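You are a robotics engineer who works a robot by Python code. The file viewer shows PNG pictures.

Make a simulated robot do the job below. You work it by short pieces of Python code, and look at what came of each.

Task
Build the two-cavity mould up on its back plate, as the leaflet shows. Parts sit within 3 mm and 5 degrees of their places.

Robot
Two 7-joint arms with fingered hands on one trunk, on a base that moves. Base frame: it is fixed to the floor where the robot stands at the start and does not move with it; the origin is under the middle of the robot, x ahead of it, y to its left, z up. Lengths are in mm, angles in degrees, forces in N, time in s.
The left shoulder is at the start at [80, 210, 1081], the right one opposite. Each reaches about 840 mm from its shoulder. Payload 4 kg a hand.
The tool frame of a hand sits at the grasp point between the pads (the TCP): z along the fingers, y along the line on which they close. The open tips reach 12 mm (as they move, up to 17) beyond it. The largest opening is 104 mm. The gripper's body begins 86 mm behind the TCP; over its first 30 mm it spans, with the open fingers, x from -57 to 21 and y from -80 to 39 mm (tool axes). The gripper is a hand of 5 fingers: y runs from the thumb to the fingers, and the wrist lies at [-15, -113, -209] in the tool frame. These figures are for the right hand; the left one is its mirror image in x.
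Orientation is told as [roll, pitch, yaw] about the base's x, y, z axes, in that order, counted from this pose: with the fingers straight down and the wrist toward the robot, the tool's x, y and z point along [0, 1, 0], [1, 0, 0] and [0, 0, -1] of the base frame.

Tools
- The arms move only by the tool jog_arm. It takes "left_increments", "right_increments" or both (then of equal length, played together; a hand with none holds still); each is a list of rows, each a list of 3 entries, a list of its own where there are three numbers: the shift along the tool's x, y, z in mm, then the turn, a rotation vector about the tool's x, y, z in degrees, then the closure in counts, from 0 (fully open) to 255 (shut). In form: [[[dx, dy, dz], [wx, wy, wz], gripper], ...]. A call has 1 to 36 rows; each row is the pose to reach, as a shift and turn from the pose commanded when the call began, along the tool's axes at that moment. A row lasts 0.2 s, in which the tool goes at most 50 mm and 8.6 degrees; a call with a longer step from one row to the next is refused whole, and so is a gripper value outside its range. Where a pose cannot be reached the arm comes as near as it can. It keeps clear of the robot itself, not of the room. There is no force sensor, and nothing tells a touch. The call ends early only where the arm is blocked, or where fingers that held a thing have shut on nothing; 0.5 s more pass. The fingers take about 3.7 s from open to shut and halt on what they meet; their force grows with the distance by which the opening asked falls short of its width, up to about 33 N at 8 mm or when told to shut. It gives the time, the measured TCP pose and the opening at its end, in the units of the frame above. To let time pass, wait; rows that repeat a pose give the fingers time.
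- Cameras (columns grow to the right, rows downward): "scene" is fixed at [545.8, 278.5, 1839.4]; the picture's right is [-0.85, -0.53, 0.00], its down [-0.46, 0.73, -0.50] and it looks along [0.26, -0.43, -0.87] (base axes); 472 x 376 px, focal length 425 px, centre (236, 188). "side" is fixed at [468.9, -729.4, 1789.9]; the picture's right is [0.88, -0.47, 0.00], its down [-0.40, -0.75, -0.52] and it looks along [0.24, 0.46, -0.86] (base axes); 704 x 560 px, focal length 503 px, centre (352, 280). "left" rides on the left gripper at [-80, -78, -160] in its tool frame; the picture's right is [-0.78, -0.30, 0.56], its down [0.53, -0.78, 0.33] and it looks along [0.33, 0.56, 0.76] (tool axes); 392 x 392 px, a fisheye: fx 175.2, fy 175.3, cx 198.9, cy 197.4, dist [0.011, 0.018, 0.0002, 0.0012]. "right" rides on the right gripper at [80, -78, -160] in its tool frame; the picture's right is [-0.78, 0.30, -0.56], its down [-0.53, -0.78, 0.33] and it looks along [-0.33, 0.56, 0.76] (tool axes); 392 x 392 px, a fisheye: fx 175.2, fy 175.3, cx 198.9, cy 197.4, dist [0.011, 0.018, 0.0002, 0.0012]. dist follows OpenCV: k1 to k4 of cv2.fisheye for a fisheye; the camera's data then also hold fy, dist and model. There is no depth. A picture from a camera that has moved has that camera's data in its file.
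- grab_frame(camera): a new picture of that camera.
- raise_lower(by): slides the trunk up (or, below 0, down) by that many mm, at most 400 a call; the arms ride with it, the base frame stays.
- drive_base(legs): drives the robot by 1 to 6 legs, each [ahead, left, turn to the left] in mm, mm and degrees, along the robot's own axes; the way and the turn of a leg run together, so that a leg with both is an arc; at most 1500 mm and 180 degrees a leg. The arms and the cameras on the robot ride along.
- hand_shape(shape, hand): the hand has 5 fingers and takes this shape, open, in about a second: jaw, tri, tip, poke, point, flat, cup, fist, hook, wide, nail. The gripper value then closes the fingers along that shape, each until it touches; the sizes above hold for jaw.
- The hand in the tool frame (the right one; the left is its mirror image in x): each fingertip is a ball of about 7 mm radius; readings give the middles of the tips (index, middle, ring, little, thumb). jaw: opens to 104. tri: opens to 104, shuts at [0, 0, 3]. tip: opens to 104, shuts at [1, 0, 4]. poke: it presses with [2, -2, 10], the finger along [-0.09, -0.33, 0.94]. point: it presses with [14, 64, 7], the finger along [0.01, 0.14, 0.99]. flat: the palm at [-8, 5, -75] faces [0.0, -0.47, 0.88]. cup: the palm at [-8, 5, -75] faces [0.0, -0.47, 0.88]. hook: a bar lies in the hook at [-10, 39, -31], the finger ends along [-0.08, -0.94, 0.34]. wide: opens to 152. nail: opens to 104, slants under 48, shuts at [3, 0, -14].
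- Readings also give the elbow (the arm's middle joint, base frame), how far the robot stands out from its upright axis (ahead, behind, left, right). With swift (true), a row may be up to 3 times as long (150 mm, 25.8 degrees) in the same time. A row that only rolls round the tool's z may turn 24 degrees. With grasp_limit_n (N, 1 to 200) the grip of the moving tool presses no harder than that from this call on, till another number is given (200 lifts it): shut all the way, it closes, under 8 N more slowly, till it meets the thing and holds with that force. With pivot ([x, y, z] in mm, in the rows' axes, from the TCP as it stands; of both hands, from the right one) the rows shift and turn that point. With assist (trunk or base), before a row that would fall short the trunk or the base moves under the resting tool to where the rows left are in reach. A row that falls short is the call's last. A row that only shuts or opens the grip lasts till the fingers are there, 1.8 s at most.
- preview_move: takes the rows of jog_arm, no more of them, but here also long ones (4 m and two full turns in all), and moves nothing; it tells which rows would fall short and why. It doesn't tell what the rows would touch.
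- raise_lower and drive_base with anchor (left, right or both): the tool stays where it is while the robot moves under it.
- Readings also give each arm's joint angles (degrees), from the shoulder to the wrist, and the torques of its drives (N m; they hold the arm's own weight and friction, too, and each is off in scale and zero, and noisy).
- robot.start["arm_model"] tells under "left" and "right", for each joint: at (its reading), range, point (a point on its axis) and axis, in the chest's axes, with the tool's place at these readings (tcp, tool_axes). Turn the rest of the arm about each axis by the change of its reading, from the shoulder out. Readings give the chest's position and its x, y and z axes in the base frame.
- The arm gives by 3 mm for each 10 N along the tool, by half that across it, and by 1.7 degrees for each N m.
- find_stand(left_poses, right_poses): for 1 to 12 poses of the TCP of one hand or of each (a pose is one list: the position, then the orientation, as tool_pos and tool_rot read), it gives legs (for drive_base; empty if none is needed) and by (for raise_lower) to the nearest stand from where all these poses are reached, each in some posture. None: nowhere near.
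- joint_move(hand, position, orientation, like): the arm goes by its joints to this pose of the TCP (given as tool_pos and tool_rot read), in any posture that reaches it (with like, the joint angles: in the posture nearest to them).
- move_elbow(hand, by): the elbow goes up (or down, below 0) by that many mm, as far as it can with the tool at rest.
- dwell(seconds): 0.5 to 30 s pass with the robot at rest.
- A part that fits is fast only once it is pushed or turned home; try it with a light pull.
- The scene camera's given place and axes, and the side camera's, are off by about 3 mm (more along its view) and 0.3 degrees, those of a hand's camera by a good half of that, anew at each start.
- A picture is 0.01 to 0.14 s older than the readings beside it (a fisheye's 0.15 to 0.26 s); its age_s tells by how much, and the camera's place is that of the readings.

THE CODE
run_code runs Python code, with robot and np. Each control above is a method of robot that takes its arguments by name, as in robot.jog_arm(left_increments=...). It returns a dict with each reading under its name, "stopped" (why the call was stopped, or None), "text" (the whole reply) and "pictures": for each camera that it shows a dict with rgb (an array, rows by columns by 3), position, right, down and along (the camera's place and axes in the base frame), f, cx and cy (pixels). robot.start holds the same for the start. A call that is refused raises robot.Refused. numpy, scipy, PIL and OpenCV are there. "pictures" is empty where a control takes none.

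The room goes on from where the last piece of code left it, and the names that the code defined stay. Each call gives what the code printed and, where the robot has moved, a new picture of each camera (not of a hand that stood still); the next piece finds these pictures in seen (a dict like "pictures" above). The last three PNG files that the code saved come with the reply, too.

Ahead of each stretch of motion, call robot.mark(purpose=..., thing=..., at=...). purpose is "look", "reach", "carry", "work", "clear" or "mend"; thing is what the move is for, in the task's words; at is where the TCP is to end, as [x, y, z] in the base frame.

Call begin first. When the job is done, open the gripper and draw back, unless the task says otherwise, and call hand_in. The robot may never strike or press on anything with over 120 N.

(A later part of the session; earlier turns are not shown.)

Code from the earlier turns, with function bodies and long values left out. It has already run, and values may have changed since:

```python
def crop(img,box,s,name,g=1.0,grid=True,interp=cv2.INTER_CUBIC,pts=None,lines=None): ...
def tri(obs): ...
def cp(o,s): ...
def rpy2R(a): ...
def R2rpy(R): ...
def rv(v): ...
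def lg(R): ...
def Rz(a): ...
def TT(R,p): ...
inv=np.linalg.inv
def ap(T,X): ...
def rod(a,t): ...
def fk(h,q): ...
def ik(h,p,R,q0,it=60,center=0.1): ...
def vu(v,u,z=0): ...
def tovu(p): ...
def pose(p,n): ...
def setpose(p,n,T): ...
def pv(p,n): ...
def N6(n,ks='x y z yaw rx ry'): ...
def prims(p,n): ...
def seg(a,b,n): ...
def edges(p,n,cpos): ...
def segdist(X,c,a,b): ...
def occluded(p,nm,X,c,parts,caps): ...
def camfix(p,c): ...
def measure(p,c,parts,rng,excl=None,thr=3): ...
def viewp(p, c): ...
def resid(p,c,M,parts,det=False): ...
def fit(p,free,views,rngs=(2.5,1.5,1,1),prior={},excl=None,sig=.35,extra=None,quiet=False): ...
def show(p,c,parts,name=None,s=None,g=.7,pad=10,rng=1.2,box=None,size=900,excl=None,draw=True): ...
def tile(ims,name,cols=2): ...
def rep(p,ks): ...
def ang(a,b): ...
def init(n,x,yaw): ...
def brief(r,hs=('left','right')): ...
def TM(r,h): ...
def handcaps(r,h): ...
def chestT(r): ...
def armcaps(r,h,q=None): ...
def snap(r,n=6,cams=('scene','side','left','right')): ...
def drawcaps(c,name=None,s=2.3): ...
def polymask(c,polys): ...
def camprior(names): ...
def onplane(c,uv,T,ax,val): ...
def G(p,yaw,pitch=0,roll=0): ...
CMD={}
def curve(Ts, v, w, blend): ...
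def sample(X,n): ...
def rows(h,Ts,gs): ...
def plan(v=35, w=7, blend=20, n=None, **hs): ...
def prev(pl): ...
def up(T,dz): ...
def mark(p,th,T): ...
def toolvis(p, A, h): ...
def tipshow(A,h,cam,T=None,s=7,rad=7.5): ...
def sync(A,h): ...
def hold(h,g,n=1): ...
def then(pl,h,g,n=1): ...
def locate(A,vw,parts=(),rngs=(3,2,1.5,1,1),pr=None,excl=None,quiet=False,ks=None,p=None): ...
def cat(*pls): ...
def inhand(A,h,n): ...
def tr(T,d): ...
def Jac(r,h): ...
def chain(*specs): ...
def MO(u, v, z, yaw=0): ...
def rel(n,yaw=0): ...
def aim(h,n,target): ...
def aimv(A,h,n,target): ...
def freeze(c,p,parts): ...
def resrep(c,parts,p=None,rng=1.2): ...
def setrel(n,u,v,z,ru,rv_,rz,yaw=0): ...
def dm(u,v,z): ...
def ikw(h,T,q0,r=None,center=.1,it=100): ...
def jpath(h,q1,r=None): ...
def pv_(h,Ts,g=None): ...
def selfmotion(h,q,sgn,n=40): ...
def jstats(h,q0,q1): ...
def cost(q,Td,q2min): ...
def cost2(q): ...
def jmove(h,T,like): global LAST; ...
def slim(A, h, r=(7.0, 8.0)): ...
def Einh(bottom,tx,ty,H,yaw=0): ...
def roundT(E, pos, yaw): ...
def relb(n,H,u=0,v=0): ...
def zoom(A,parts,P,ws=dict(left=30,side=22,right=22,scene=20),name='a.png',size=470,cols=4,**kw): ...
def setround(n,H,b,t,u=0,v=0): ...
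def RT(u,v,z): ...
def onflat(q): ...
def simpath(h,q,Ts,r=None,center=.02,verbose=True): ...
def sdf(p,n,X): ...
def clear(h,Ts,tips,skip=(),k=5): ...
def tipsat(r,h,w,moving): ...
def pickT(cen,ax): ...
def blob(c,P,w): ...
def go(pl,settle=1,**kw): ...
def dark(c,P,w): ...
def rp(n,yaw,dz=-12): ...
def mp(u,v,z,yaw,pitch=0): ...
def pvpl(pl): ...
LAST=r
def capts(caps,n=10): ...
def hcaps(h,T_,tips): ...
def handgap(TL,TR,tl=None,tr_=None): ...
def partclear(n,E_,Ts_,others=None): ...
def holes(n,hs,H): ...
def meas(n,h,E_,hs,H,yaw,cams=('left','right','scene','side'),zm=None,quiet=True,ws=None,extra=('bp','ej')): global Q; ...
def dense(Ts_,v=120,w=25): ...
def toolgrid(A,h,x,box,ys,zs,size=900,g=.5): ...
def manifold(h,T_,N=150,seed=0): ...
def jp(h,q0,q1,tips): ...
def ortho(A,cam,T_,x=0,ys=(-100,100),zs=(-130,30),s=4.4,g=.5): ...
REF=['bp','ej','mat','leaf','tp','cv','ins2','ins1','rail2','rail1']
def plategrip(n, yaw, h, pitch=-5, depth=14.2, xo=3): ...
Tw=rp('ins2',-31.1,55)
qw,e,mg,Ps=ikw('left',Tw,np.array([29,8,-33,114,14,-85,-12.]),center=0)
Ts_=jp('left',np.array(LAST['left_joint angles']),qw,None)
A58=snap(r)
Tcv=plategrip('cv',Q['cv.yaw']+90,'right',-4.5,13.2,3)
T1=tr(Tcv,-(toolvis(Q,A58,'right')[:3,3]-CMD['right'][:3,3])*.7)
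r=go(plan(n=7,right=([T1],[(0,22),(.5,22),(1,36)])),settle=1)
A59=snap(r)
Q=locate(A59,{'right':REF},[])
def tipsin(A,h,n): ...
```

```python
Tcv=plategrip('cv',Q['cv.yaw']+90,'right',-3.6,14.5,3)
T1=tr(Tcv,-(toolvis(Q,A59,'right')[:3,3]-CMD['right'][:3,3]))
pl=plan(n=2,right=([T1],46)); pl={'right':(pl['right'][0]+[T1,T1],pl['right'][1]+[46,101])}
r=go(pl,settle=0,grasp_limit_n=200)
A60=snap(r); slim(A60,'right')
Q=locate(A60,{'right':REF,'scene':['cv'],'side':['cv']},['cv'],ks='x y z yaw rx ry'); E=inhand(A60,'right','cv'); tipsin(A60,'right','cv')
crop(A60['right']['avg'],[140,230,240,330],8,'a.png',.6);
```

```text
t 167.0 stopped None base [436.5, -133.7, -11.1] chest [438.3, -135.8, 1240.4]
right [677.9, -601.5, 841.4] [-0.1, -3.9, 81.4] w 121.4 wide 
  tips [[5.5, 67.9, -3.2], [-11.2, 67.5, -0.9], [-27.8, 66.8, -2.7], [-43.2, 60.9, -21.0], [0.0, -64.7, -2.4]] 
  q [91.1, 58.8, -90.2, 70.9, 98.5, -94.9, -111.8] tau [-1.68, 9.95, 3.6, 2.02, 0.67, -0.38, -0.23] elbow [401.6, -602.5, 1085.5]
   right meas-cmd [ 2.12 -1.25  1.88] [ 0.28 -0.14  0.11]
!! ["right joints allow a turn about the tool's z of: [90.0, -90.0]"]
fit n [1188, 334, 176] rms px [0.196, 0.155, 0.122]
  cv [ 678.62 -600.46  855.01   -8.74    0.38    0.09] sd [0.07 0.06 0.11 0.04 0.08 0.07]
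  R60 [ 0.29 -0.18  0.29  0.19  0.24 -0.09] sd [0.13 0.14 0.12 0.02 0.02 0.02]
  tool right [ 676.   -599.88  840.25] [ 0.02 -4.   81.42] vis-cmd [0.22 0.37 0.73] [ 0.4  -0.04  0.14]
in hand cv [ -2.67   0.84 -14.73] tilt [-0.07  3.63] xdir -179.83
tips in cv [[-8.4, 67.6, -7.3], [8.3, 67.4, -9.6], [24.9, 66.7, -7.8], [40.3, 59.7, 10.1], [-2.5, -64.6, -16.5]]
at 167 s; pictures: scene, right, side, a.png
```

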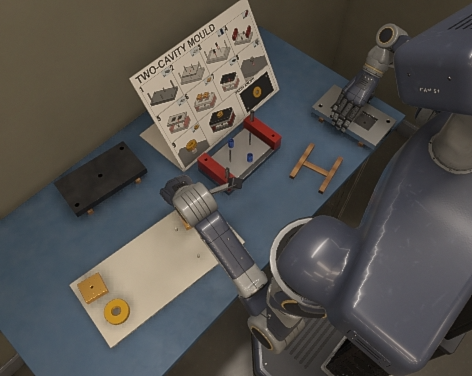

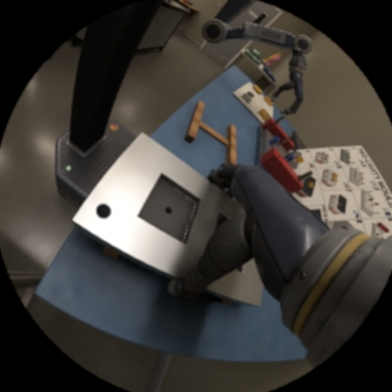

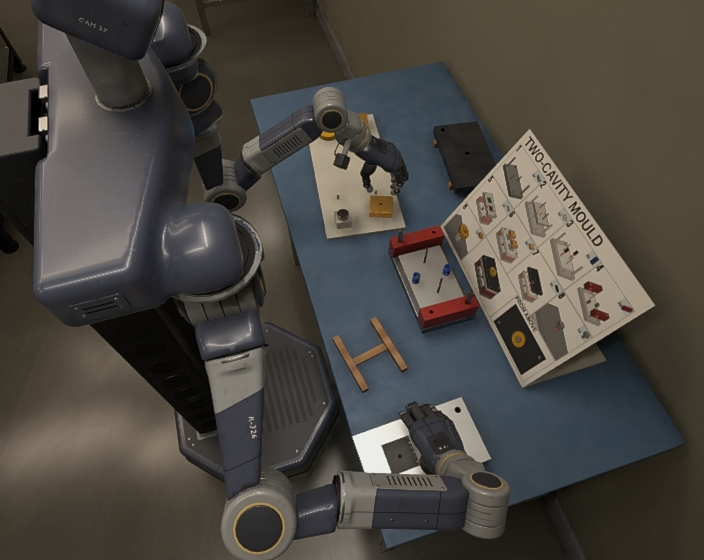

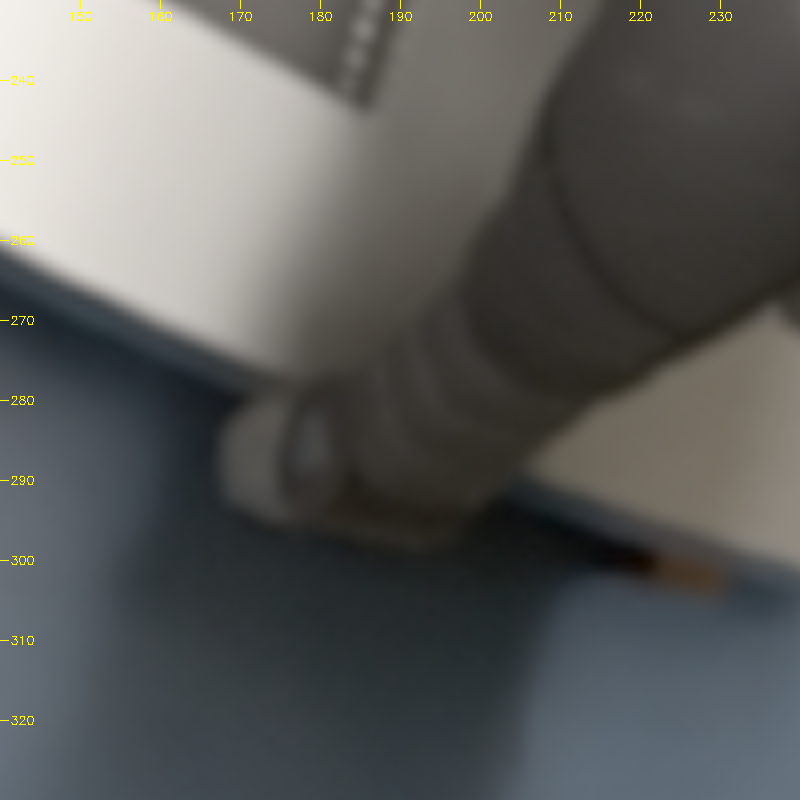

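```python
r=go(hold('right',101,1),settle=0)
A60=snap(r); slim(A60,'right')
Q=locate(A60,{'right':REF,'scene':['cv'],'side':['cv']},['cv'],ks='x y z yaw rx ry'); E=inhand(A60,'right','cv'); tipsin(A60,'right','cv')
crop(A60['right']['avg'],[140,230,240,330],6,'a.png',.6);
```

```text
t 167.7 stopped None base [436.5, -133.7, -11.1] chest [438.3, -135.7, 1240.4]
right [677.8, -601.3, 841.8] [-0.1, -4.0, 81.5] w 120.2 wide 
  tips [[5.2, 66.0, -2.0], [-10.9, 66.9, -1.3], [-26.5, 66.7, -3.6], [-42.9, 58.8, -21.1], [0.0, -66.4, -1.6]] 
  q [91.0, 58.9, -90.2, 70.9, 98.5, -95.0, -111.7] tau [-1.16, 9.96, 3.34, 2.2, 0.5, -0.2, -0.19] elbow [401.6, -602.5, 1085.5]
   right meas-cmd [ 2.02 -1.05  2.28] [ 0.38 -0.16  0.21]
!! ["right joints allow a turn about the tool's z of: [90.0, -90.0]"]
fit n [1179, 335, 173] rms px [0.192, 0.153, 0.122]
  cv [ 678.64 -600.49  854.99   -8.75    0.36    0.08] sd [0.07 0.06 0.11 0.04 0.08 0.07]
  R61 [ 0.42 -0.16  0.3   0.19  0.11 -0.02] sd [0.13 0.14 0.12 0.02 0.02 0.02]
  tool right [ 676.04 -600.08  840.62] [ 0.09 -3.95 81.55] vis-cmd [0.26 0.17 1.1 ] [0.36 0.03 0.27]
in hand cv [ -2.61   0.97 -14.34] tilt [0.01 3.58] xdir -179.69
tips in cv [[-8.2, 65.6, -8.3], [7.9, 66.7, -8.9], [23.5, 66.4, -6.6], [40.0, 57.5, 10.4], [-2.3, -66.5, -16.9]]
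at 168 s; pictures: scene, side, a.png
```

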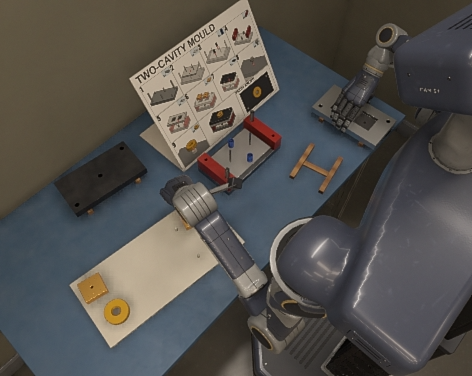

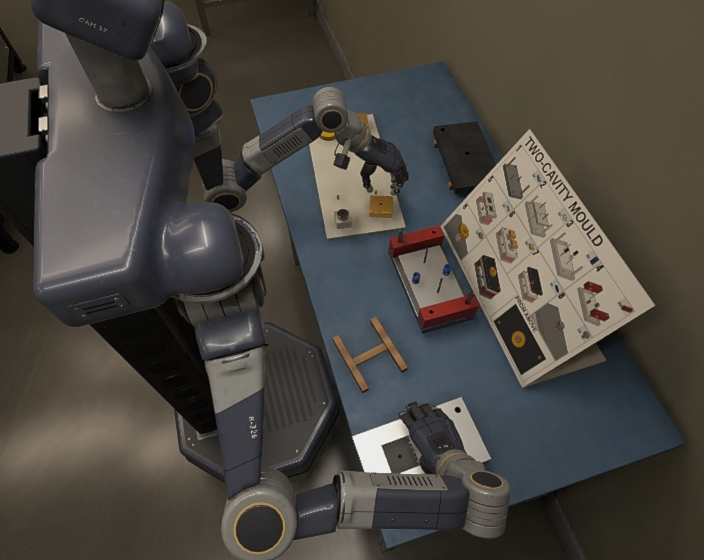

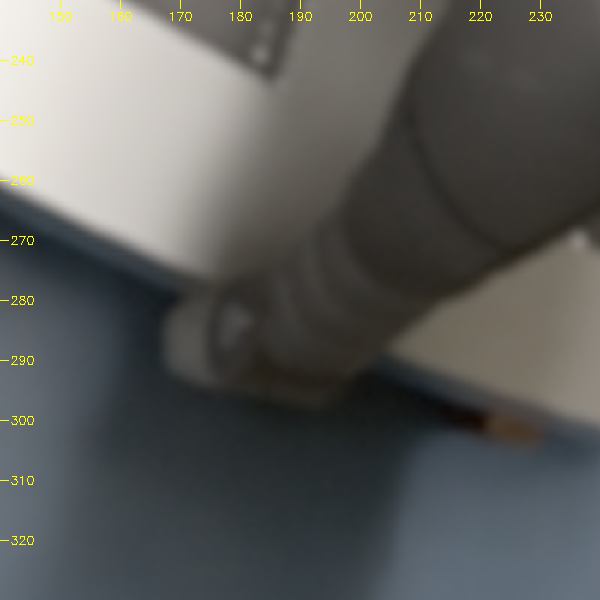

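```python
Ecv=E.copy(); REF=['bp','ej','mat','leaf','tp','ins2','ins1','rail2','rail1']
mark('carry','cavity plate',MO(0,0,60,180)@inv(Ecv))
r=go(plan(n=4,right=([up(CMD['right'],8)],None)),settle=1)
A61=snap(r); slim(A61,'right')
Q=locate(A61,{'scene':['cv'],'side':['cv']},['cv'],ks='x y z yaw rx ry')
Q=locate(A61,{'right':REF+['cv'],'scene':['cv'],'side':['cv']},['cv'],ks='x y z yaw rx ry',rngs=(5,3,2,1.5,1,1)); E=inhand(A61,'right','cv'); tipsin(A61,'right','cv')
crop(A61['right']['avg'],[140,230,240,330],6,'a.png',.6);
```

```text
t 169.2 stopped None base [436.5, -133.7, -11.1] chest [439.5, -137.1, 1239.7]
right [677.3, -601.9, 844.7] [0.0, -3.9, 81.3] w 117.6 wide 
  tips [[5.2, 66.0, -2.0], [-11.1, 65.7, -0.1], [-26.4, 66.1, -4.2], [-42.9, 58.8, -21.1], [0.8, -63.9, -0.6]] 
  q [91.4, 58.9, -90.0, 71.7, 98.5, -95.2, -111.1] tau [-1.24, 12.76, 7.23, 4.61, 2.38, -0.84, -0.17] elbow [402.9, -601.1, 1085.0]
   right meas-cmd [ 1.52 -1.65 -2.82] [ 0.3  -0.05  0.01]
!! ["right joints allow a turn about the tool's z of: [90.0, -90.0]"]
fit n [348, 176] rms px [0.156, 0.11]
  cv [ 677.78 -599.7   855.59   -9.68    0.23   -0.2 ] sd [0.08 0.06 0.13 0.05 0.14 0.09]
fit n [1184, 348, 176] rms px [0.203, 0.162, 0.114]
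  cv [ 677.81 -599.69  855.61   -9.67    0.51   -0.18] sd [0.07 0.06 0.11 0.04 0.08 0.07]
  R62 [-1.14 -0.17  1.    0.09  0.1  -0.15] sd [0.13 0.14 0.12 0.02 0.02 0.02]
  tool right [ 675.76 -600.47  843.08] [ 0.2  -3.89 81.38] vis-cmd [-0.03 -0.22 -4.44] [0.32 0.15 0.11]
in hand cv [ -1.87   1.93 -12.43] tilt [0.39 3.38] xdir -178.96
tips in cv [[-8.3, 64.4, -6.6], [8.0, 64.5, -8.6], [23.3, 65.0, -4.6], [40.1, 57.0, 11.7], [-1.6, -65.1, -15.7]]
at 169 s; pictures: scene, side, a.png
```

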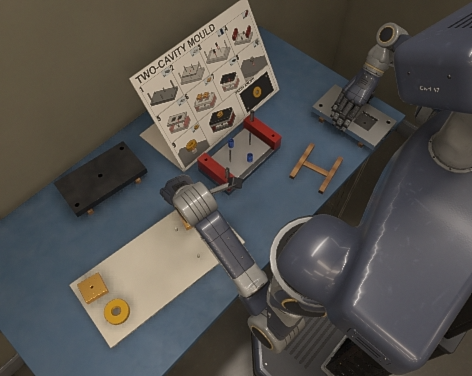

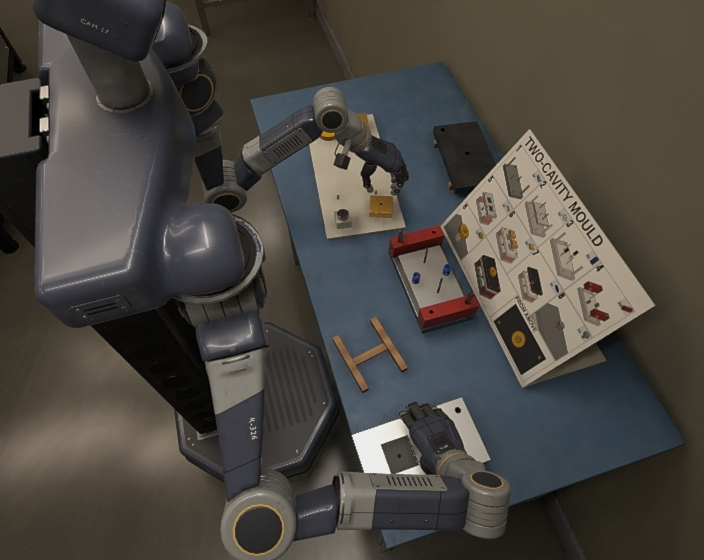

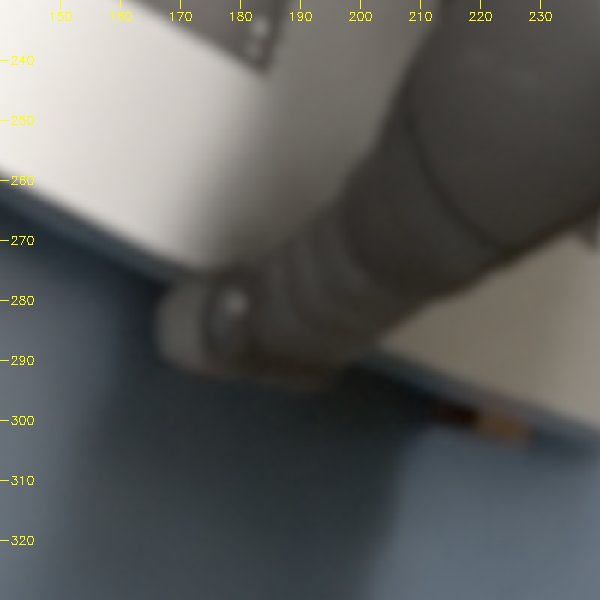

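```python
r=go(plan(n=4,right=([up(CMD['right'],6)],None)),settle=1)
A62=snap(r); slim(A62,'right'); Q['cv.z']+=5
Q=locate(A62,{'scene':['cv'],'side':['cv']},['cv'],ks='x y z yaw rx ry',quiet=True)
Q=locate(A62,{'right':REF+['cv'],'scene':['cv'],'side':['cv']},['cv'],ks='x y z yaw rx ry',rngs=(5,3,2,1.5,1,1)); E=inhand(A62,'right','cv'); tipsin(A62,'right','cv')
tile([crop(A['right']['avg'],[60,150,260,330],3,None,.6) for A in(A60,A61,A62)],'a.png',3)
```

```text
t 170.4 stopped None base [436.5, -133.7, -11.1] chest [439.6, -137.2, 1240.0]
right [676.8, -601.5, 853.0] [-0.1, -3.9, 81.3] w 117.1 wide 
  tips [[6.2, 67.9, -2.9], [-10.7, 67.7, -0.5], [-27.4, 66.3, -4.8], [-42.9, 58.8, -21.1], [1.4, -62.1, 0.0]] 
  q [91.7, 60.1, -90.1, 72.8, 99.6, -95.4, -110.2] tau [-1.33, 12.67, 7.02, 3.93, 2.5, -0.81, -0.21] elbow [396.5, -604.3, 1090.5]
   right meas-cmd [ 1.02 -1.25 -0.52] [ 0.28 -0.14  0.01]
!! ["right joints allow a turn about the tool's z of: [90.0, -90.0]"]
fit n [1203, 347, 195] rms px [0.179, 0.179, 0.129]
  cv [ 678.27 -598.84  863.71   -9.69    0.54   -2.54] sd [0.07 0.06 0.11 0.04 0.08 0.06]
  R63 [-0.42 -0.14  0.61  0.05  0.07 -0.25] sd [0.13 0.14 0.12 0.02 0.02 0.02]
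  tool right [ 676.14 -600.59  851.45] [ 0.19 -3.81 81.42] vis-cmd [ 0.36 -0.33 -2.07] [0.23 0.15 0.15]
in hand cv [ -1.81   2.85 -12.1 ] tilt [2.74 3.31] xdir -179.05
tips in cv [[-9.5, 65.3, -5.0], [7.2, 65.6, -8.2], [24.1, 64.2, -4.8], [40.5, 56.1, 10.2], [-2.7, -64.2, -15.7]]
at 170 s; pictures: scene, right, side, a.png
```

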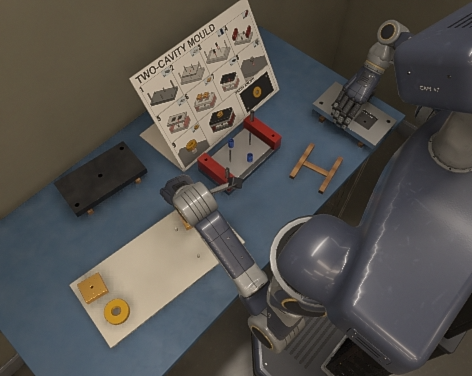

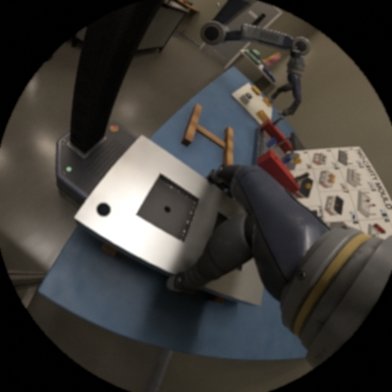

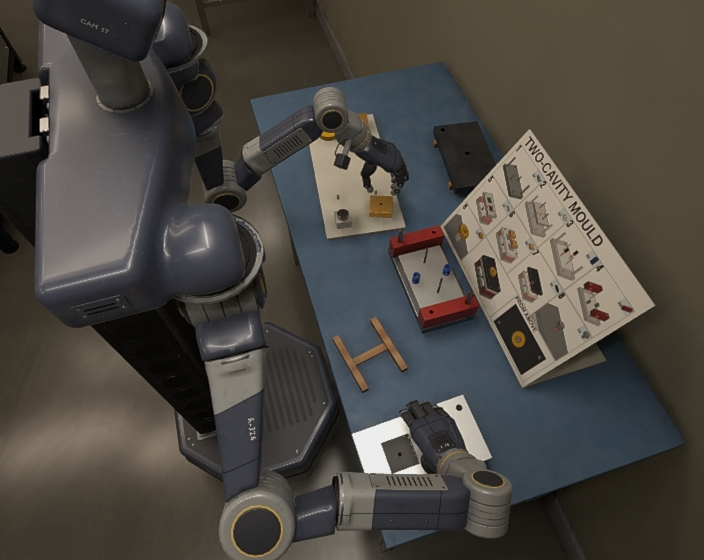

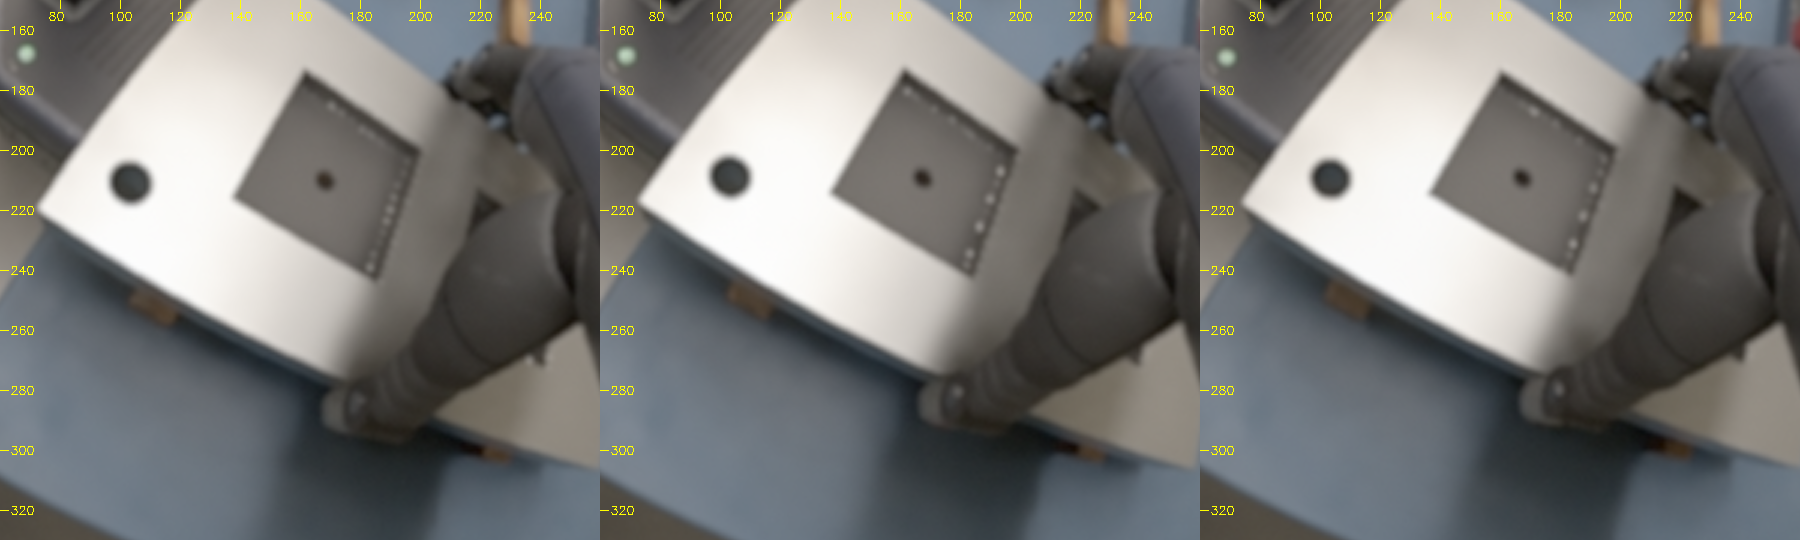

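```python
r=robot.dwell(seconds=1.5); LAST=r; brief(r,['right'])
A63=snap(r); slim(A63,'right')
Q=locate(A63,{'right':REF+['cv'],'scene':['cv'],'side':['cv']},['cv'],ks='x y z yaw rx ry',rngs=(5,3,2,1.5,1,1)); E=inhand(A63,'right','cv'); tipsin(A63,'right','cv')
```

```text
t 171.9 stopped None base [436.5, -133.7, -11.1] chest [439.6, -137.2, 1239.9]
right [676.5, -601.9, 852.2] [-0.1, -3.9, 81.3] w 117.1 wide 
  tips [[6.2, 67.9, -2.9], [-10.7, 67.7, -0.5], [-27.4, 66.3, -4.8], [-42.9, 58.8, -21.1], [-1.7, -63.1, 0.5]] 
  q [91.7, 60.0, -90.2, 72.7, 99.6, -95.4, -110.3] tau [-1.34, 12.71, 7.34, 4.28, 2.43, -0.91, -0.18] elbow [396.5, -604.3, 1090.5]
fit n [1199, 380, 196] rms px [0.18, 0.15, 0.129]
  cv [ 678.34 -598.9   863.5    -9.05    0.5    -3.05] sd [0.06 0.06 0.11 0.04 0.08 0.07]
  R64 [-0.74 -0.56  0.14  0.05  0.1  -0.1 ] sd [0.13 0.14 0.12 0.02 0.02 0.02]
  tool right [ 675.78 -600.58  851.51] [ 0.13 -3.91 81.37] vis-cmd [ 0.   -0.33 -2.01] [0.32 0.08 0.09]
in hand cv [ -2.25   2.86 -11.84] tilt [3.18 3.42] xdir -179.78
tips in cv [[-9.2, 65.4, -4.6], [7.6, 65.5, -7.9], [24.5, 63.9, -4.6], [40.9, 55.6, 10.3], [-1.0, -65.1, -16.2]]
at 172 s; pictures: scene, side
```

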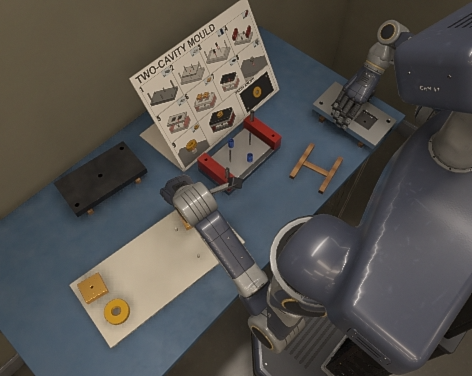

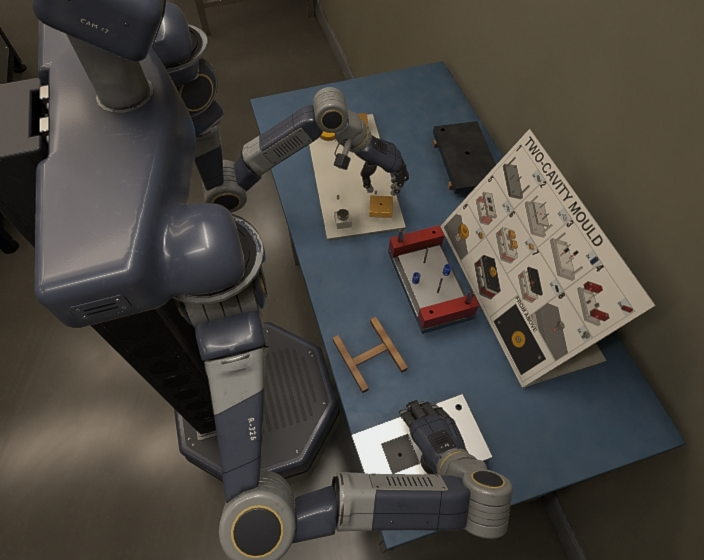

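```python
r=robot.dwell(seconds=2); LAST=r; brief(r,['right'])
A64=snap(r); slim(A64,'right')
Q=locate(A64,{'right':REF+['cv'],'scene':['cv'],'side':['cv']},['cv'],ks='x y z yaw rx ry',rngs=(5,3,2,1.5,1,1)); E=inhand(A64,'right','cv'); tipsin(A64,'right','cv')
```

```text
t 173.9 stopped None base [436.5, -133.7, -11.1] chest [439.6, -137.2, 1239.9]
right [676.5, -601.9, 852.1] [-0.1, -3.9, 81.3] w 117.1 wide 
  tips [[6.2, 67.9, -2.9], [-10.7, 67.7, -0.5], [-27.4, 66.3, -4.8], [-42.9, 58.8, -21.1], [-0.4, -63.6, 0.2]] 
  q [91.7, 60.0, -90.2, 72.7, 99.6, -95.4, -110.3] tau [-1.34, 12.45, 7.32, 4.34, 2.43, -0.92, -0.15] elbow [396.5, -604.3, 1090.5]
fit n [1197, 345, 196] rms px [0.181, 0.168, 0.127]
  cv [ 678.32 -598.97  863.43   -9.24    0.47   -2.74] sd [0.07 0.06 0.11 0.04 0.08 0.07]
  R65 [-0.79 -0.52  0.21  0.05  0.1  -0.1 ] sd [0.13 0.14 0.12 0.02 0.02 0.02]
  tool right [ 675.8  -600.57  851.43] [ 0.12 -3.92 81.37] vis-cmd [ 0.02 -0.31 -2.09] [0.33 0.07 0.09]
in hand cv [ -2.23   2.77 -11.83] tilt [2.87 3.47] xdir -179.56
tips in cv [[-9.4, 65.5, -4.5], [7.4, 65.6, -7.8], [24.3, 64.1, -4.4], [40.7, 55.8, 10.6], [-1.9, -65.5, -15.9]]
at 174 s; pictures: scene, side
```

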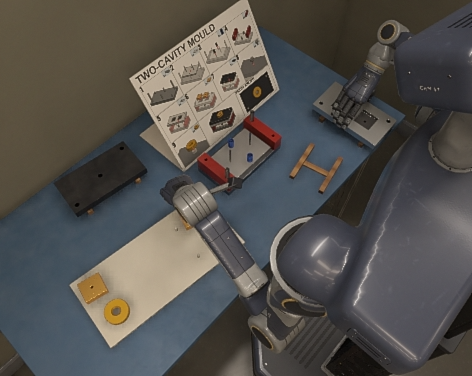

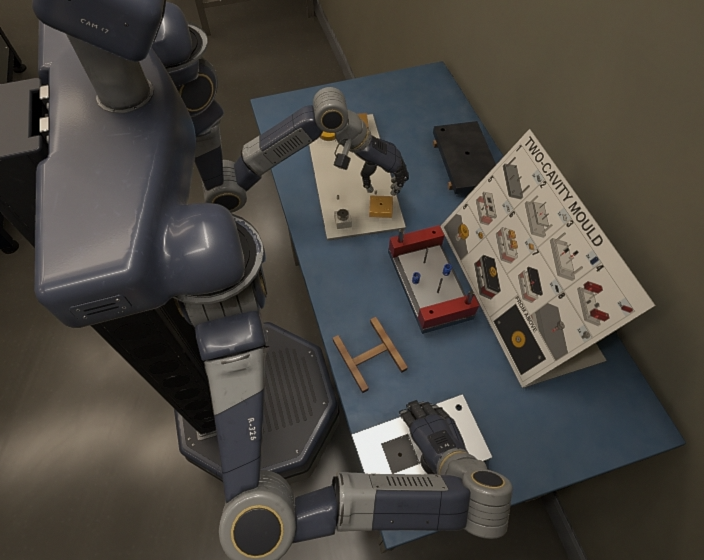

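```python
Ecv=E.copy()
def PP(v,u,z,yaw): return TT(Rz(yaw),vu(v,u,z))
Thov=MO(0,0,114,180)@inv(Ecv); print(R2rpy(Thov[:3,:3]))
p0=tovu(pose(Q,'cv')[:3,3]); print(p0)
way=[PP(p0[0]+5,p0[1]+5,915,-9.2),PP(880,-345,962,-28),PP(932,-175,965,-86)]
pl=plan(n=32,v=22,w=4.5,blend=35,right=([w_@inv(Ecv) for w_ in way]+[Thov],None)); print(pvpl(pl))
partclear('cv',Ecv,pl['right'][0]); clear('right',pl['right'][0]+[up(Thov,-54)],LAST['right_fingertips'],skip=['cv'])
P_=np.array([T_[:3,3] for T_ in pl['right'][0]]); print(np.linalg.norm(np.diff(P_,axis=0),axis=1).round(0), np.linalg.norm(np.diff(P_,2,axis=0),axis=1).max())
print(handgap(CMD['left'],Thov),handgap(CMD['left'],up(Thov,-54)), np.linalg.norm(ap(CMD['left'],[-86,-88,-173])-ap(up(Thov,-30),[86,-88,173*-1])))
simpath('right',LAST['right_joint angles'],pl['right'][0][3::4],center=0.0)
```

```text
[  2.88  -3.48 -10.81]
[ 780.15 -458.54  863.43]
every row is in reach
leaf 134 | leaf 134 | leaf 134 | leaf 133 | leaf 129 | leaf 123 | leaf 115 | leaf 107 | leaf 98 | leaf 90 | rail2 82 | rail2 74 | rail2 67 | rail2 64 | bp 59 | bp 51 | bp 43 | bp 36 | bp 31 | bp 28 | bp 28 | bp 28 | bp 28 | bp 28 | bp 28 | bp 27 | bp 26 | bp 25 | bp 22 | bp 20 | bp 18 | bp 17
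sl2/thD 12@32  bp/thD 16@32  sl1/midD 18@32  sl1/idxD 20@32  table/thD 20@0
[12. 16. 16. 16. 17. 18. 18. 18. 18. 17. 15. 14. 13. 12. 12. 12. 12. 12. 12. 12. 12. 12. 12. 12. 12. 12. 12. 12. 12.  9.  3.] 5.670908410672793
175.66368663170564 171.51247700835782 109.29734772611286
    [  89.   63.  -87.   78.  103.  -97. -100.] err 0.0 margin 15 elbow [ 518. -528. 1105.]
    [ 85.  64. -84.  84. 104. -91. -83.] err 0.0 margin 18 elbow [ 541. -529. 1107.]
    [ 80.  64. -83.  90. 101. -81. -65.] err 0.0 margin 23 elbow [ 564. -527. 1105.]
    [ 78.  62. -85.  99.  92. -69. -42.] err 0.0 margin 27 elbow [ 568. -523. 1099.]
    [ 75.  61. -89. 108.  74. -61. -13.] err 0.0 margin 29 elbow [ 583. -518. 1094.]
    [ 66.  58. -90. 113.  50. -63.  19.] err 0.0 margin 32 elbow [ 619. -499. 1079.]
    [ 51.  52. -88. 114.  29. -75.  46.] err 0.0 margin 33 elbow [ 668. -457. 1056.]
    [ 38.  50. -85. 110.  18. -85.  62.] err 0.0 margin 30 elbow [ 703. -414. 1045.]
at 174 s; pictures: scene, side
```

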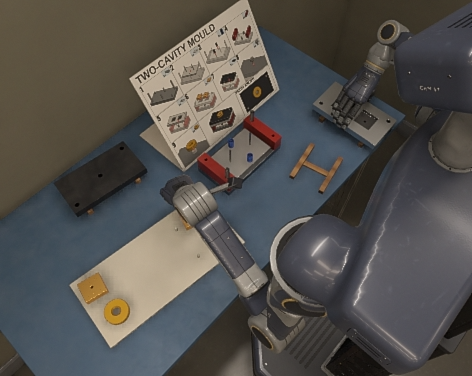

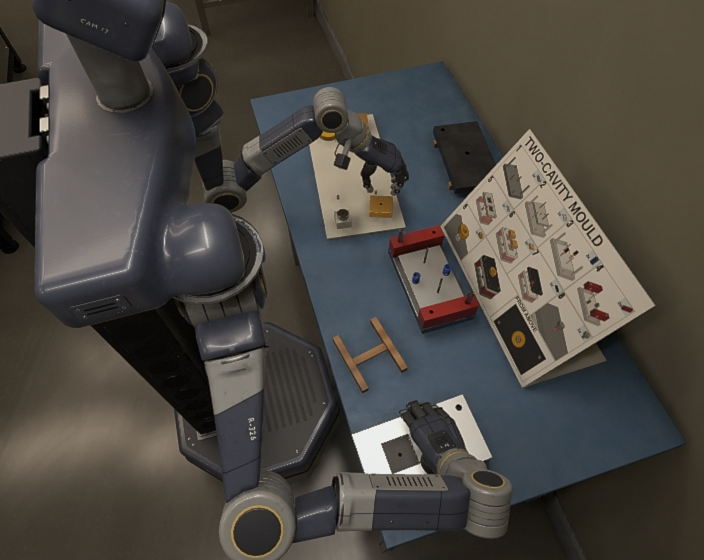

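```python
r=go(pl,settle=3)
HCV=[((93,40),(-93,40)),((-93,-40),(93,-40))]
A65,Ecv=meas('cv','right',Ecv,HCV,20,180,zm=1,ws=dict(left=80,right=125,side=70,scene=60),extra=('bp','rail1','rail2','ej'),quiet=False)
tipsin(A65,'right','cv')
```

```text
t 180.9 stopped None base [436.5, -133.7, -11.1] chest [440.6, -134.7, 1241.0]
right [892.6, -299.4, 943.0] [3.1, -3.6, -10.7] w 116.4 wide 
  tips [[6.2, 66.7, -1.9], [-9.7, 66.2, -0.8], [-27.6, 65.7, -3.8], [-42.9, 58.8, -21.1], [1.2, -63.4, -0.1]] 
  q [38.0, 50.0, -85.3, 111.1, 17.6, -85.6, 62.3] tau [-1.16, 11.14, 7.71, 6.41, -2.26, 1.49, -0.2] elbow [610.3, -542.7, 1046.2]
   right meas-cmd [-0.09  0.36  1.55] [ 0.2  -0.16  0.12]
!! ["right joints allow a turn about the tool's z of: [40.0, -220.0]"]
fit n [1226, 1184, 563, 482] rms px [0.195, 0.166, 0.219, 0.227]
  cv [ 894.18 -300.46  953.15 -101.26   -1.05   -0.33] sd [0.05 0.04 0.07 0.03 0.05 0.04]
  L66 [ 0.37  1.06  0.83 -0.03  0.06 -0.16] sd [0.1  0.07 0.05 0.01 0.01 0.02]
  R66 [ 0.21 -1.    0.42 -0.02  0.11 -0.03] sd [0.1  0.09 0.07 0.01 0.02 0.02]
  tool left [901.71 -71.53 903.59] [  0.05   0.   -30.99] vis-cmd [-0.41  0.27  0.33] [ 0.05 -0.03  0.11]
  tool right [ 893.31 -297.79  941.89] [  3.1   -3.38 -10.6 ] vis-cmd [0.62 1.97 0.45] [0.24 0.06 0.22]
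vis-cmd [0.62 1.97 0.45] [0.24 0.06 0.22]
in hand cv [ -1.86   2.01 -11.27] tilt [3.41 4.42] xdir -179.37
cv u 2.41 v -0.47 z 113.85 rot about u 1.05 v -0.33 z -0.01
  hole for (-93, 40) bottom du 2.29 dv -0.86 z 93.66   top du 2.40 dv -0.49
  hole for (93, -40) bottom du 2.30 dv -0.82 z 94.04   top du 2.42 dv -0.45
tips in cv [[-9.3, 65.1, -3.9], [6.5, 64.9, -5.9], [24.5, 64.5, -4.1], [40.9, 56.5, 11.7], [-3.0, -64.4, -16.0]]
at 181 s; pictures: scene, right, side, a.png
```

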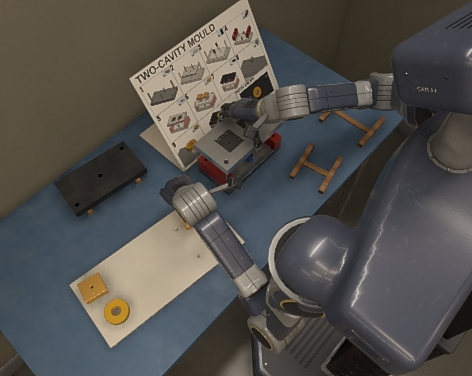

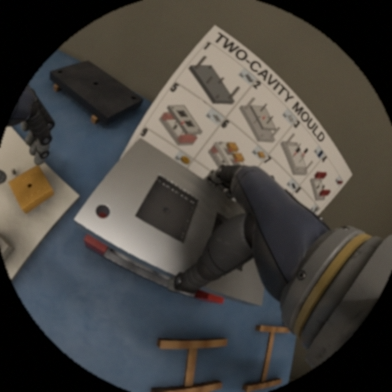

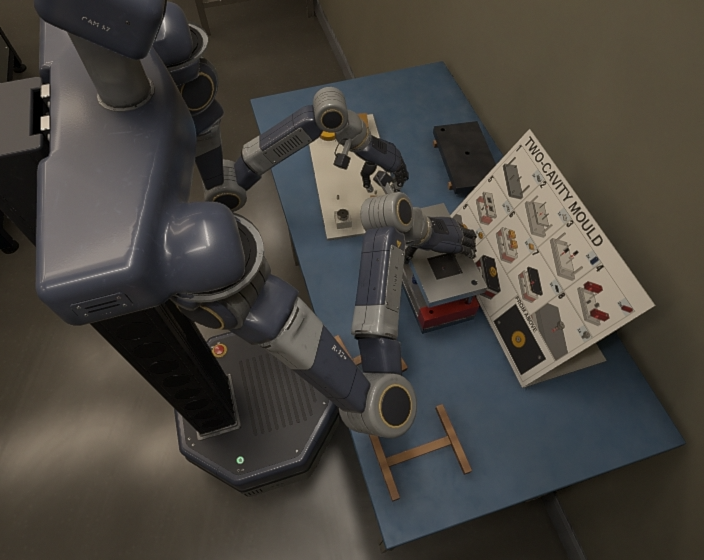

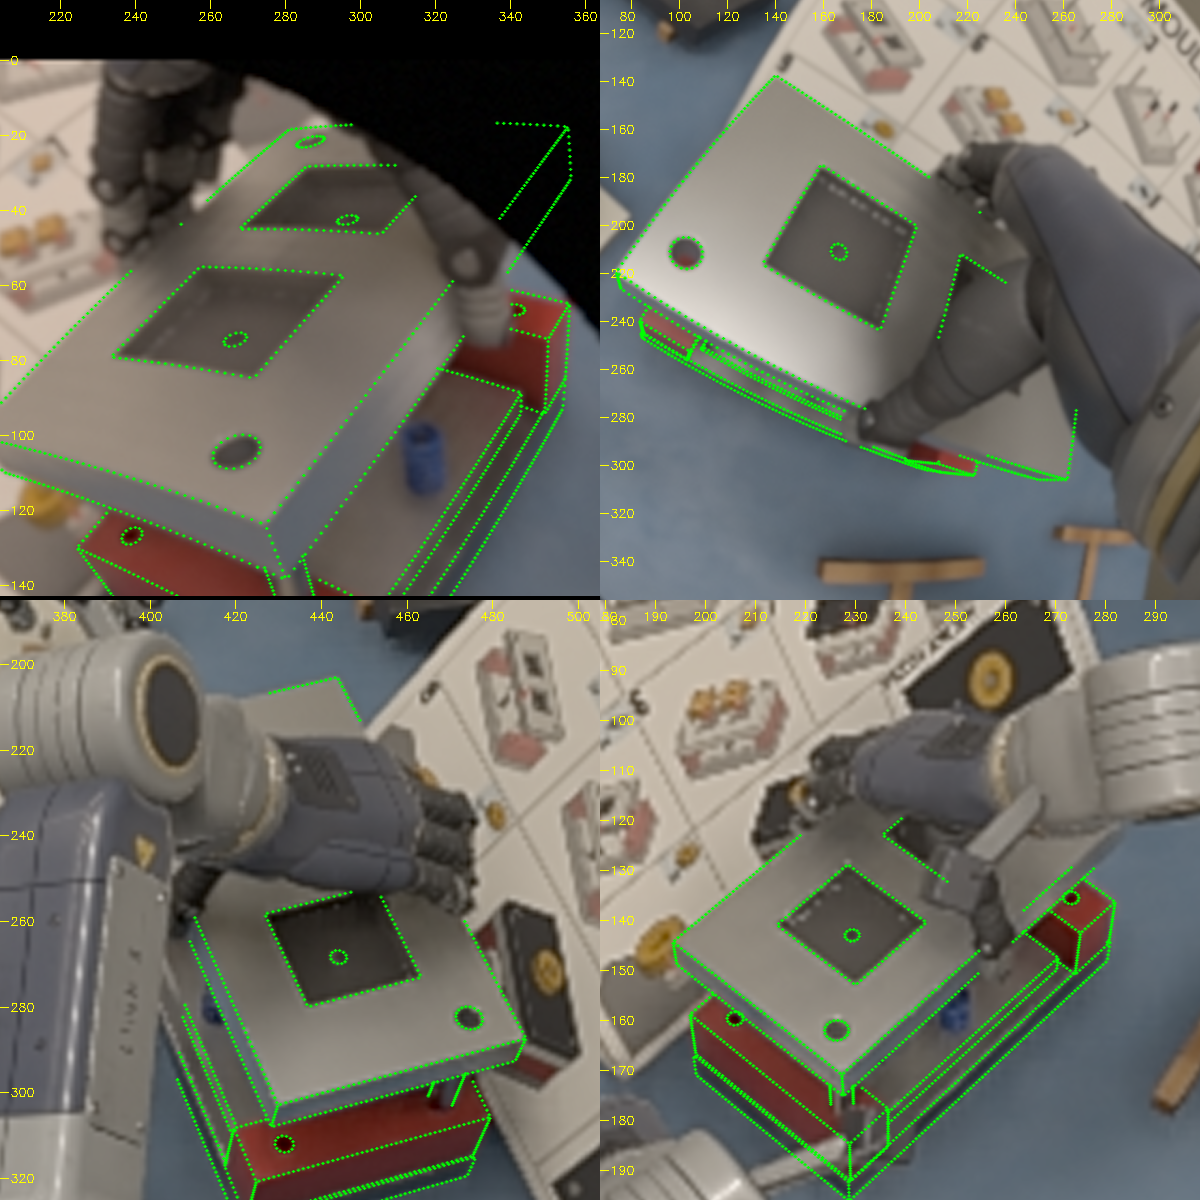

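```python
T1=aimv(A65,'right','cv',MO(0.3,-.25,100,180))
r=go(plan(n=5,right=([T1],None)),settle=1)
A66,Ecv=meas('cv','right',Ecv,HCV,20,180,extra=('bp','rail1','rail2','ej'))
tipsin(A66,'right','cv')
```

```text
t 182.3 stopped None base [436.5, -133.7, -11.1] chest [440.6, -134.7, 1241.0]
right [892.8, -300.4, 929.5] [3.3, -4.7, -10.7] w 116.4 wide 
  tips [[6.2, 66.7, -1.9], [-11.0, 66.4, 0.2], [-27.6, 65.7, -3.8], [-42.9, 58.8, -21.1], [1.2, -63.4, -0.1]] 
  q [40.7, 47.8, -88.5, 110.9, 14.3, -82.4, 62.4] tau [-0.9, 9.77, 7.62, 6.86, -2.29, 1.55, -0.17] elbow [596.6, -541.4, 1037.4]
   right meas-cmd [0.09 1.45 1.91] [ 0.06 -0.19  0.13]
!! ["right joints allow a turn about the tool's z of: [100.0, -220.0]"]
vis-cmd [0.41 1.79 1.33] [ 0.11 -0.14  0.3 ]
in hand cv [ -1.98   2.02 -11.08] tilt [3.58 4.46] xdir -179.28
cv u -0.02 v -0.43 z 100.70 rot about u -0.17 v -0.25 z -0.03
  hole for (-93, 40) bottom du -0.13 dv -0.42 z 81.22   top du -0.04 dv -0.48
  hole for (93, -40) bottom du -0.09 dv -0.31 z 80.17   top du -0.00 dv -0.37
tips in cv [[-9.6, 65.0, -3.6], [7.5, 65.2, -6.8], [24.3, 64.5, -3.9], [40.8, 56.5, 11.8], [-3.1, -64.4, -15.8]]
at 182 s; pictures: scene, right, side
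```

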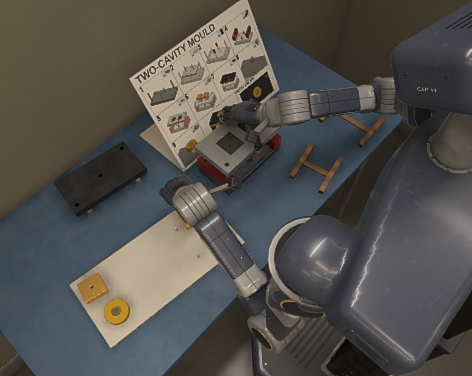

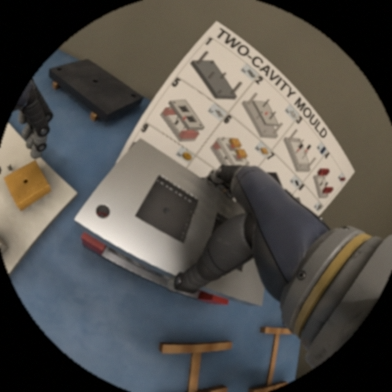

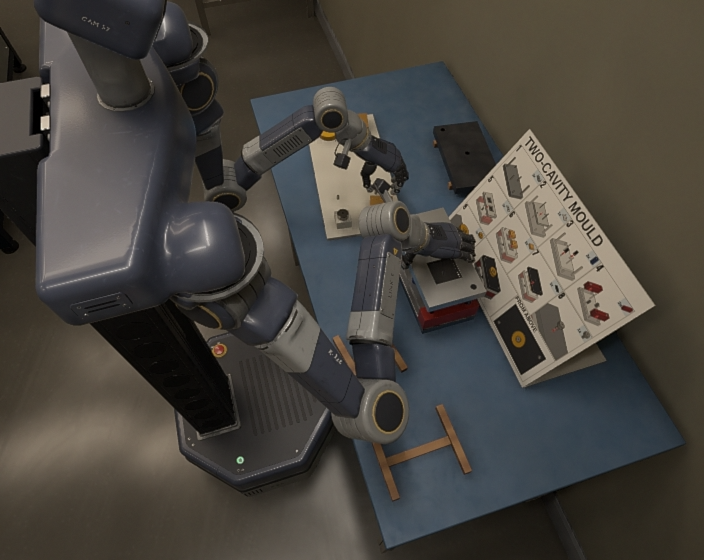

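```python
T1=aimv(A66,'right','cv',MO(0,-.1,98,180)); T2=aimv(A66,'right','cv',MO(0,-.1,91.5,180))
r=go(plan(n=6,blend=0,right=([T1,T2],None)),settle=1)
A67,Ecv=meas('cv','right',Ecv,HCV,20,180,extra=('bp','rail1','rail2','ej'))
tipsin(A67,'right','cv')
```

```text
t 183.9 stopped None base [436.5, -133.7, -11.1] chest [440.3, -134.8, 1238.9]
right [893.9, -301.6, 919.9] [3.2, -4.6, -10.6] w 116.4 wide 
  tips [[6.2, 66.7, -1.9], [-11.0, 66.4, 0.2], [-27.6, 65.7, -3.8], [-42.9, 58.8, -21.1], [-0.1, -62.9, -1.1]] 
  q [41.2, 47.3, -89.9, 109.8, 13.5, -80.7, 62.8] tau [-1.43, 10.08, 8.45, 6.62, -2.8, 1.76, -0.08] elbow [591.8, -541.0, 1038.6]
   right meas-cmd [0.89 0.24 1.49] [-0.29 -0.2   0.19]
!! ["right joints allow a turn about the tool's z of: [50.0, -220.0]"]
vis-cmd [1.01 1.32 1.06] [-0.16 -0.18  0.31]
in hand cv [ -1.98   1.87 -11.21] tilt [3.5  4.66] xdir -179.28
cv u -0.30 v 0.39 z 91.36 rot about u 0.10 v -0.19 z 0.03
  hole for (-93, 40) bottom du -0.34 dv 0.41 z 71.60   top du -0.28 dv 0.44
  hole for (93, -40) bottom du -0.39 dv 0.31 z 71.12   top du -0.32 dv 0.34
tips in cv [[-9.6, 65.2, -3.5], [7.5, 65.4, -6.7], [24.3, 64.7, -3.7], [40.7, 56.7, 12.0], [-1.7, -63.8, -15.2]]
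at 184 s; pictures: scene, right, side
```

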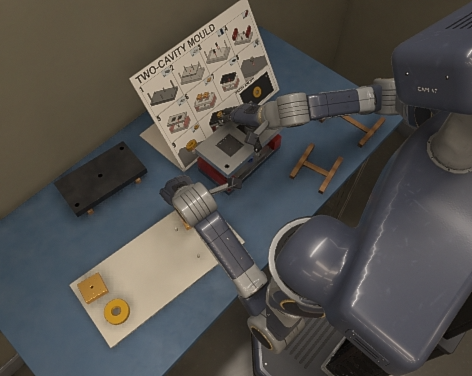

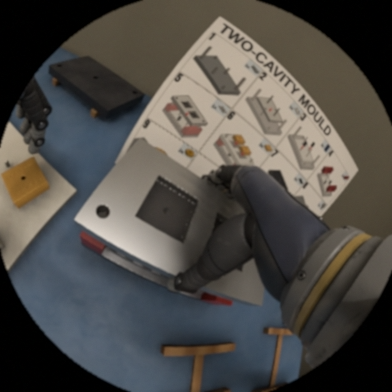

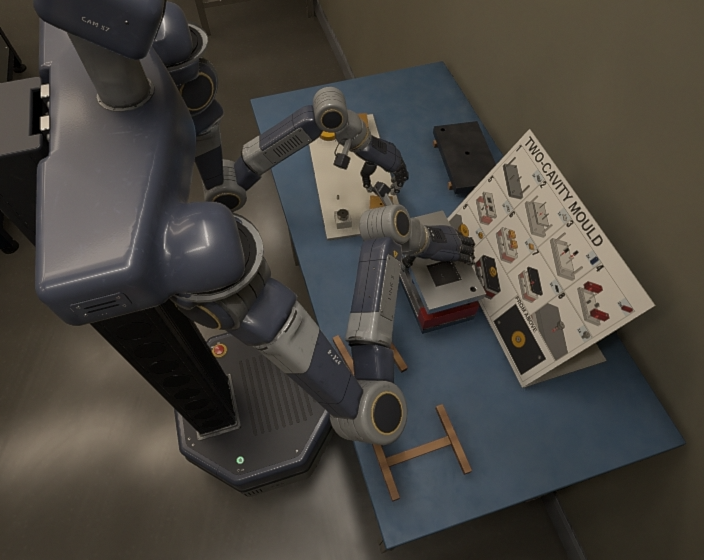

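```python
T1=aimv(A67,'right','cv',MO(-.05,.05,77,180))
r=go(plan(n=6,right=([T1],None)),settle=1)
A68,Ecv=meas('cv','right',Ecv,HCV,20,180,extra=('bp','rail1','rail2','ej'))
D=inv(pose(Q,'bp'))@pose(Q,'cv')
if abs(D[2,3]-77)<1.8 and np.degrees(np.arccos(D[2,2]))<.8:
    T1=aimv(A68,'right','cv',MO(0,0,56.8,180))
    r=go(plan(n=7,right=([T1],None)),settle=1)
    A69,Ecv=meas('cv','right',Ecv,HCV,20,180,extra=('bp','rail1','rail2','ej'),zm=1,ws=dict(left=80,right=125,side=70,scene=60))
```

```text
t 185.4 stopped None base [436.5, -133.7, -11.1] chest [439.8, -135.0, 1238.9]
right [894.5, -302.0, 905.5] [3.4, -4.7, -10.7] w 116.3 wide 
  tips [[6.2, 66.7, -1.9], [-11.0, 66.4, 0.2], [-27.6, 65.7, -3.8], [-42.9, 58.8, -21.1], [-0.1, -62.9, -1.1]] 
  q [42.2, 45.7, -91.8, 108.3, 11.5, -78.5, 63.0] tau [-0.92, 9.63, 7.82, 7.0, -2.73, 1.86, -0.01] elbow [587.1, -538.7, 1030.0]
   right meas-cmd [ 1.75 -0.51  1.44] [-0.28 -0.2   0.13]
!! ["right joints allow a turn about the tool's z of: [110.0, -220.0]"]
vis-cmd [1.41 1.58 1.47] [-0.29 -0.16  0.33]
in hand cv [ -2.2    1.83 -10.9 ] tilt [3.42 4.52] xdir -179.3
cv u 0.11 v 0.39 z 77.10 rot about u -0.14 v -0.05 z 0.04
  hole for (-93, 40) bottom du 0.12 dv 0.50 z 57.27   top du 0.14 dv 0.45
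  hole for (93, -40) bottom du 0.07 dv 0.37 z 56.93   top du 0.08 dv 0.32
t 187.1 stopped None base [436.4, -133.7, -11.1] chest [438.1, -135.3, 1240.1]
right [893.7, -301.8, 889.4] [4.0, -4.6, -10.6] w 116.4 wide 
  tips [[6.2, 66.7, -1.9], [-11.0, 66.4, 0.2], [-27.6, 65.7, -3.8], [-42.9, 58.8, -21.1], [-0.1, -62.9, -1.1]] 
  q [44.0, 44.2, -94.2, 106.6, 9.9, -75.2, 63.3] tau [-1.32, 8.77, 6.62, 4.56, -2.01, 1.22, -0.12] elbow [580.2, -539.1, 1026.6]
   right meas-cmd [ 1.38 -0.29  5.64] [ 0.25 -0.34  0.32]
!! ["right joints allow a turn about the tool's z of: [60.0, -60.0]"]
vis-cmd [1.87 1.34 4.16] [ 0.17 -0.29  0.45]
in hand cv [ -2.12   1.82 -11.39] tilt [3.79 4.53] xdir -179.26
cv u -0.20 v 0.44 z 59.95 rot about u -0.03 v 0.11 z 0.05
  hole for (-93, 40) bottom du -0.12 dv 0.54 z 39.81   top du -0.16 dv 0.53
  hole for (93, -40) bottom du -0.20 dv 0.37 z 40.10   top du -0.23 dv 0.36
at 187 s; pictures: scene, right, side, a.png
```

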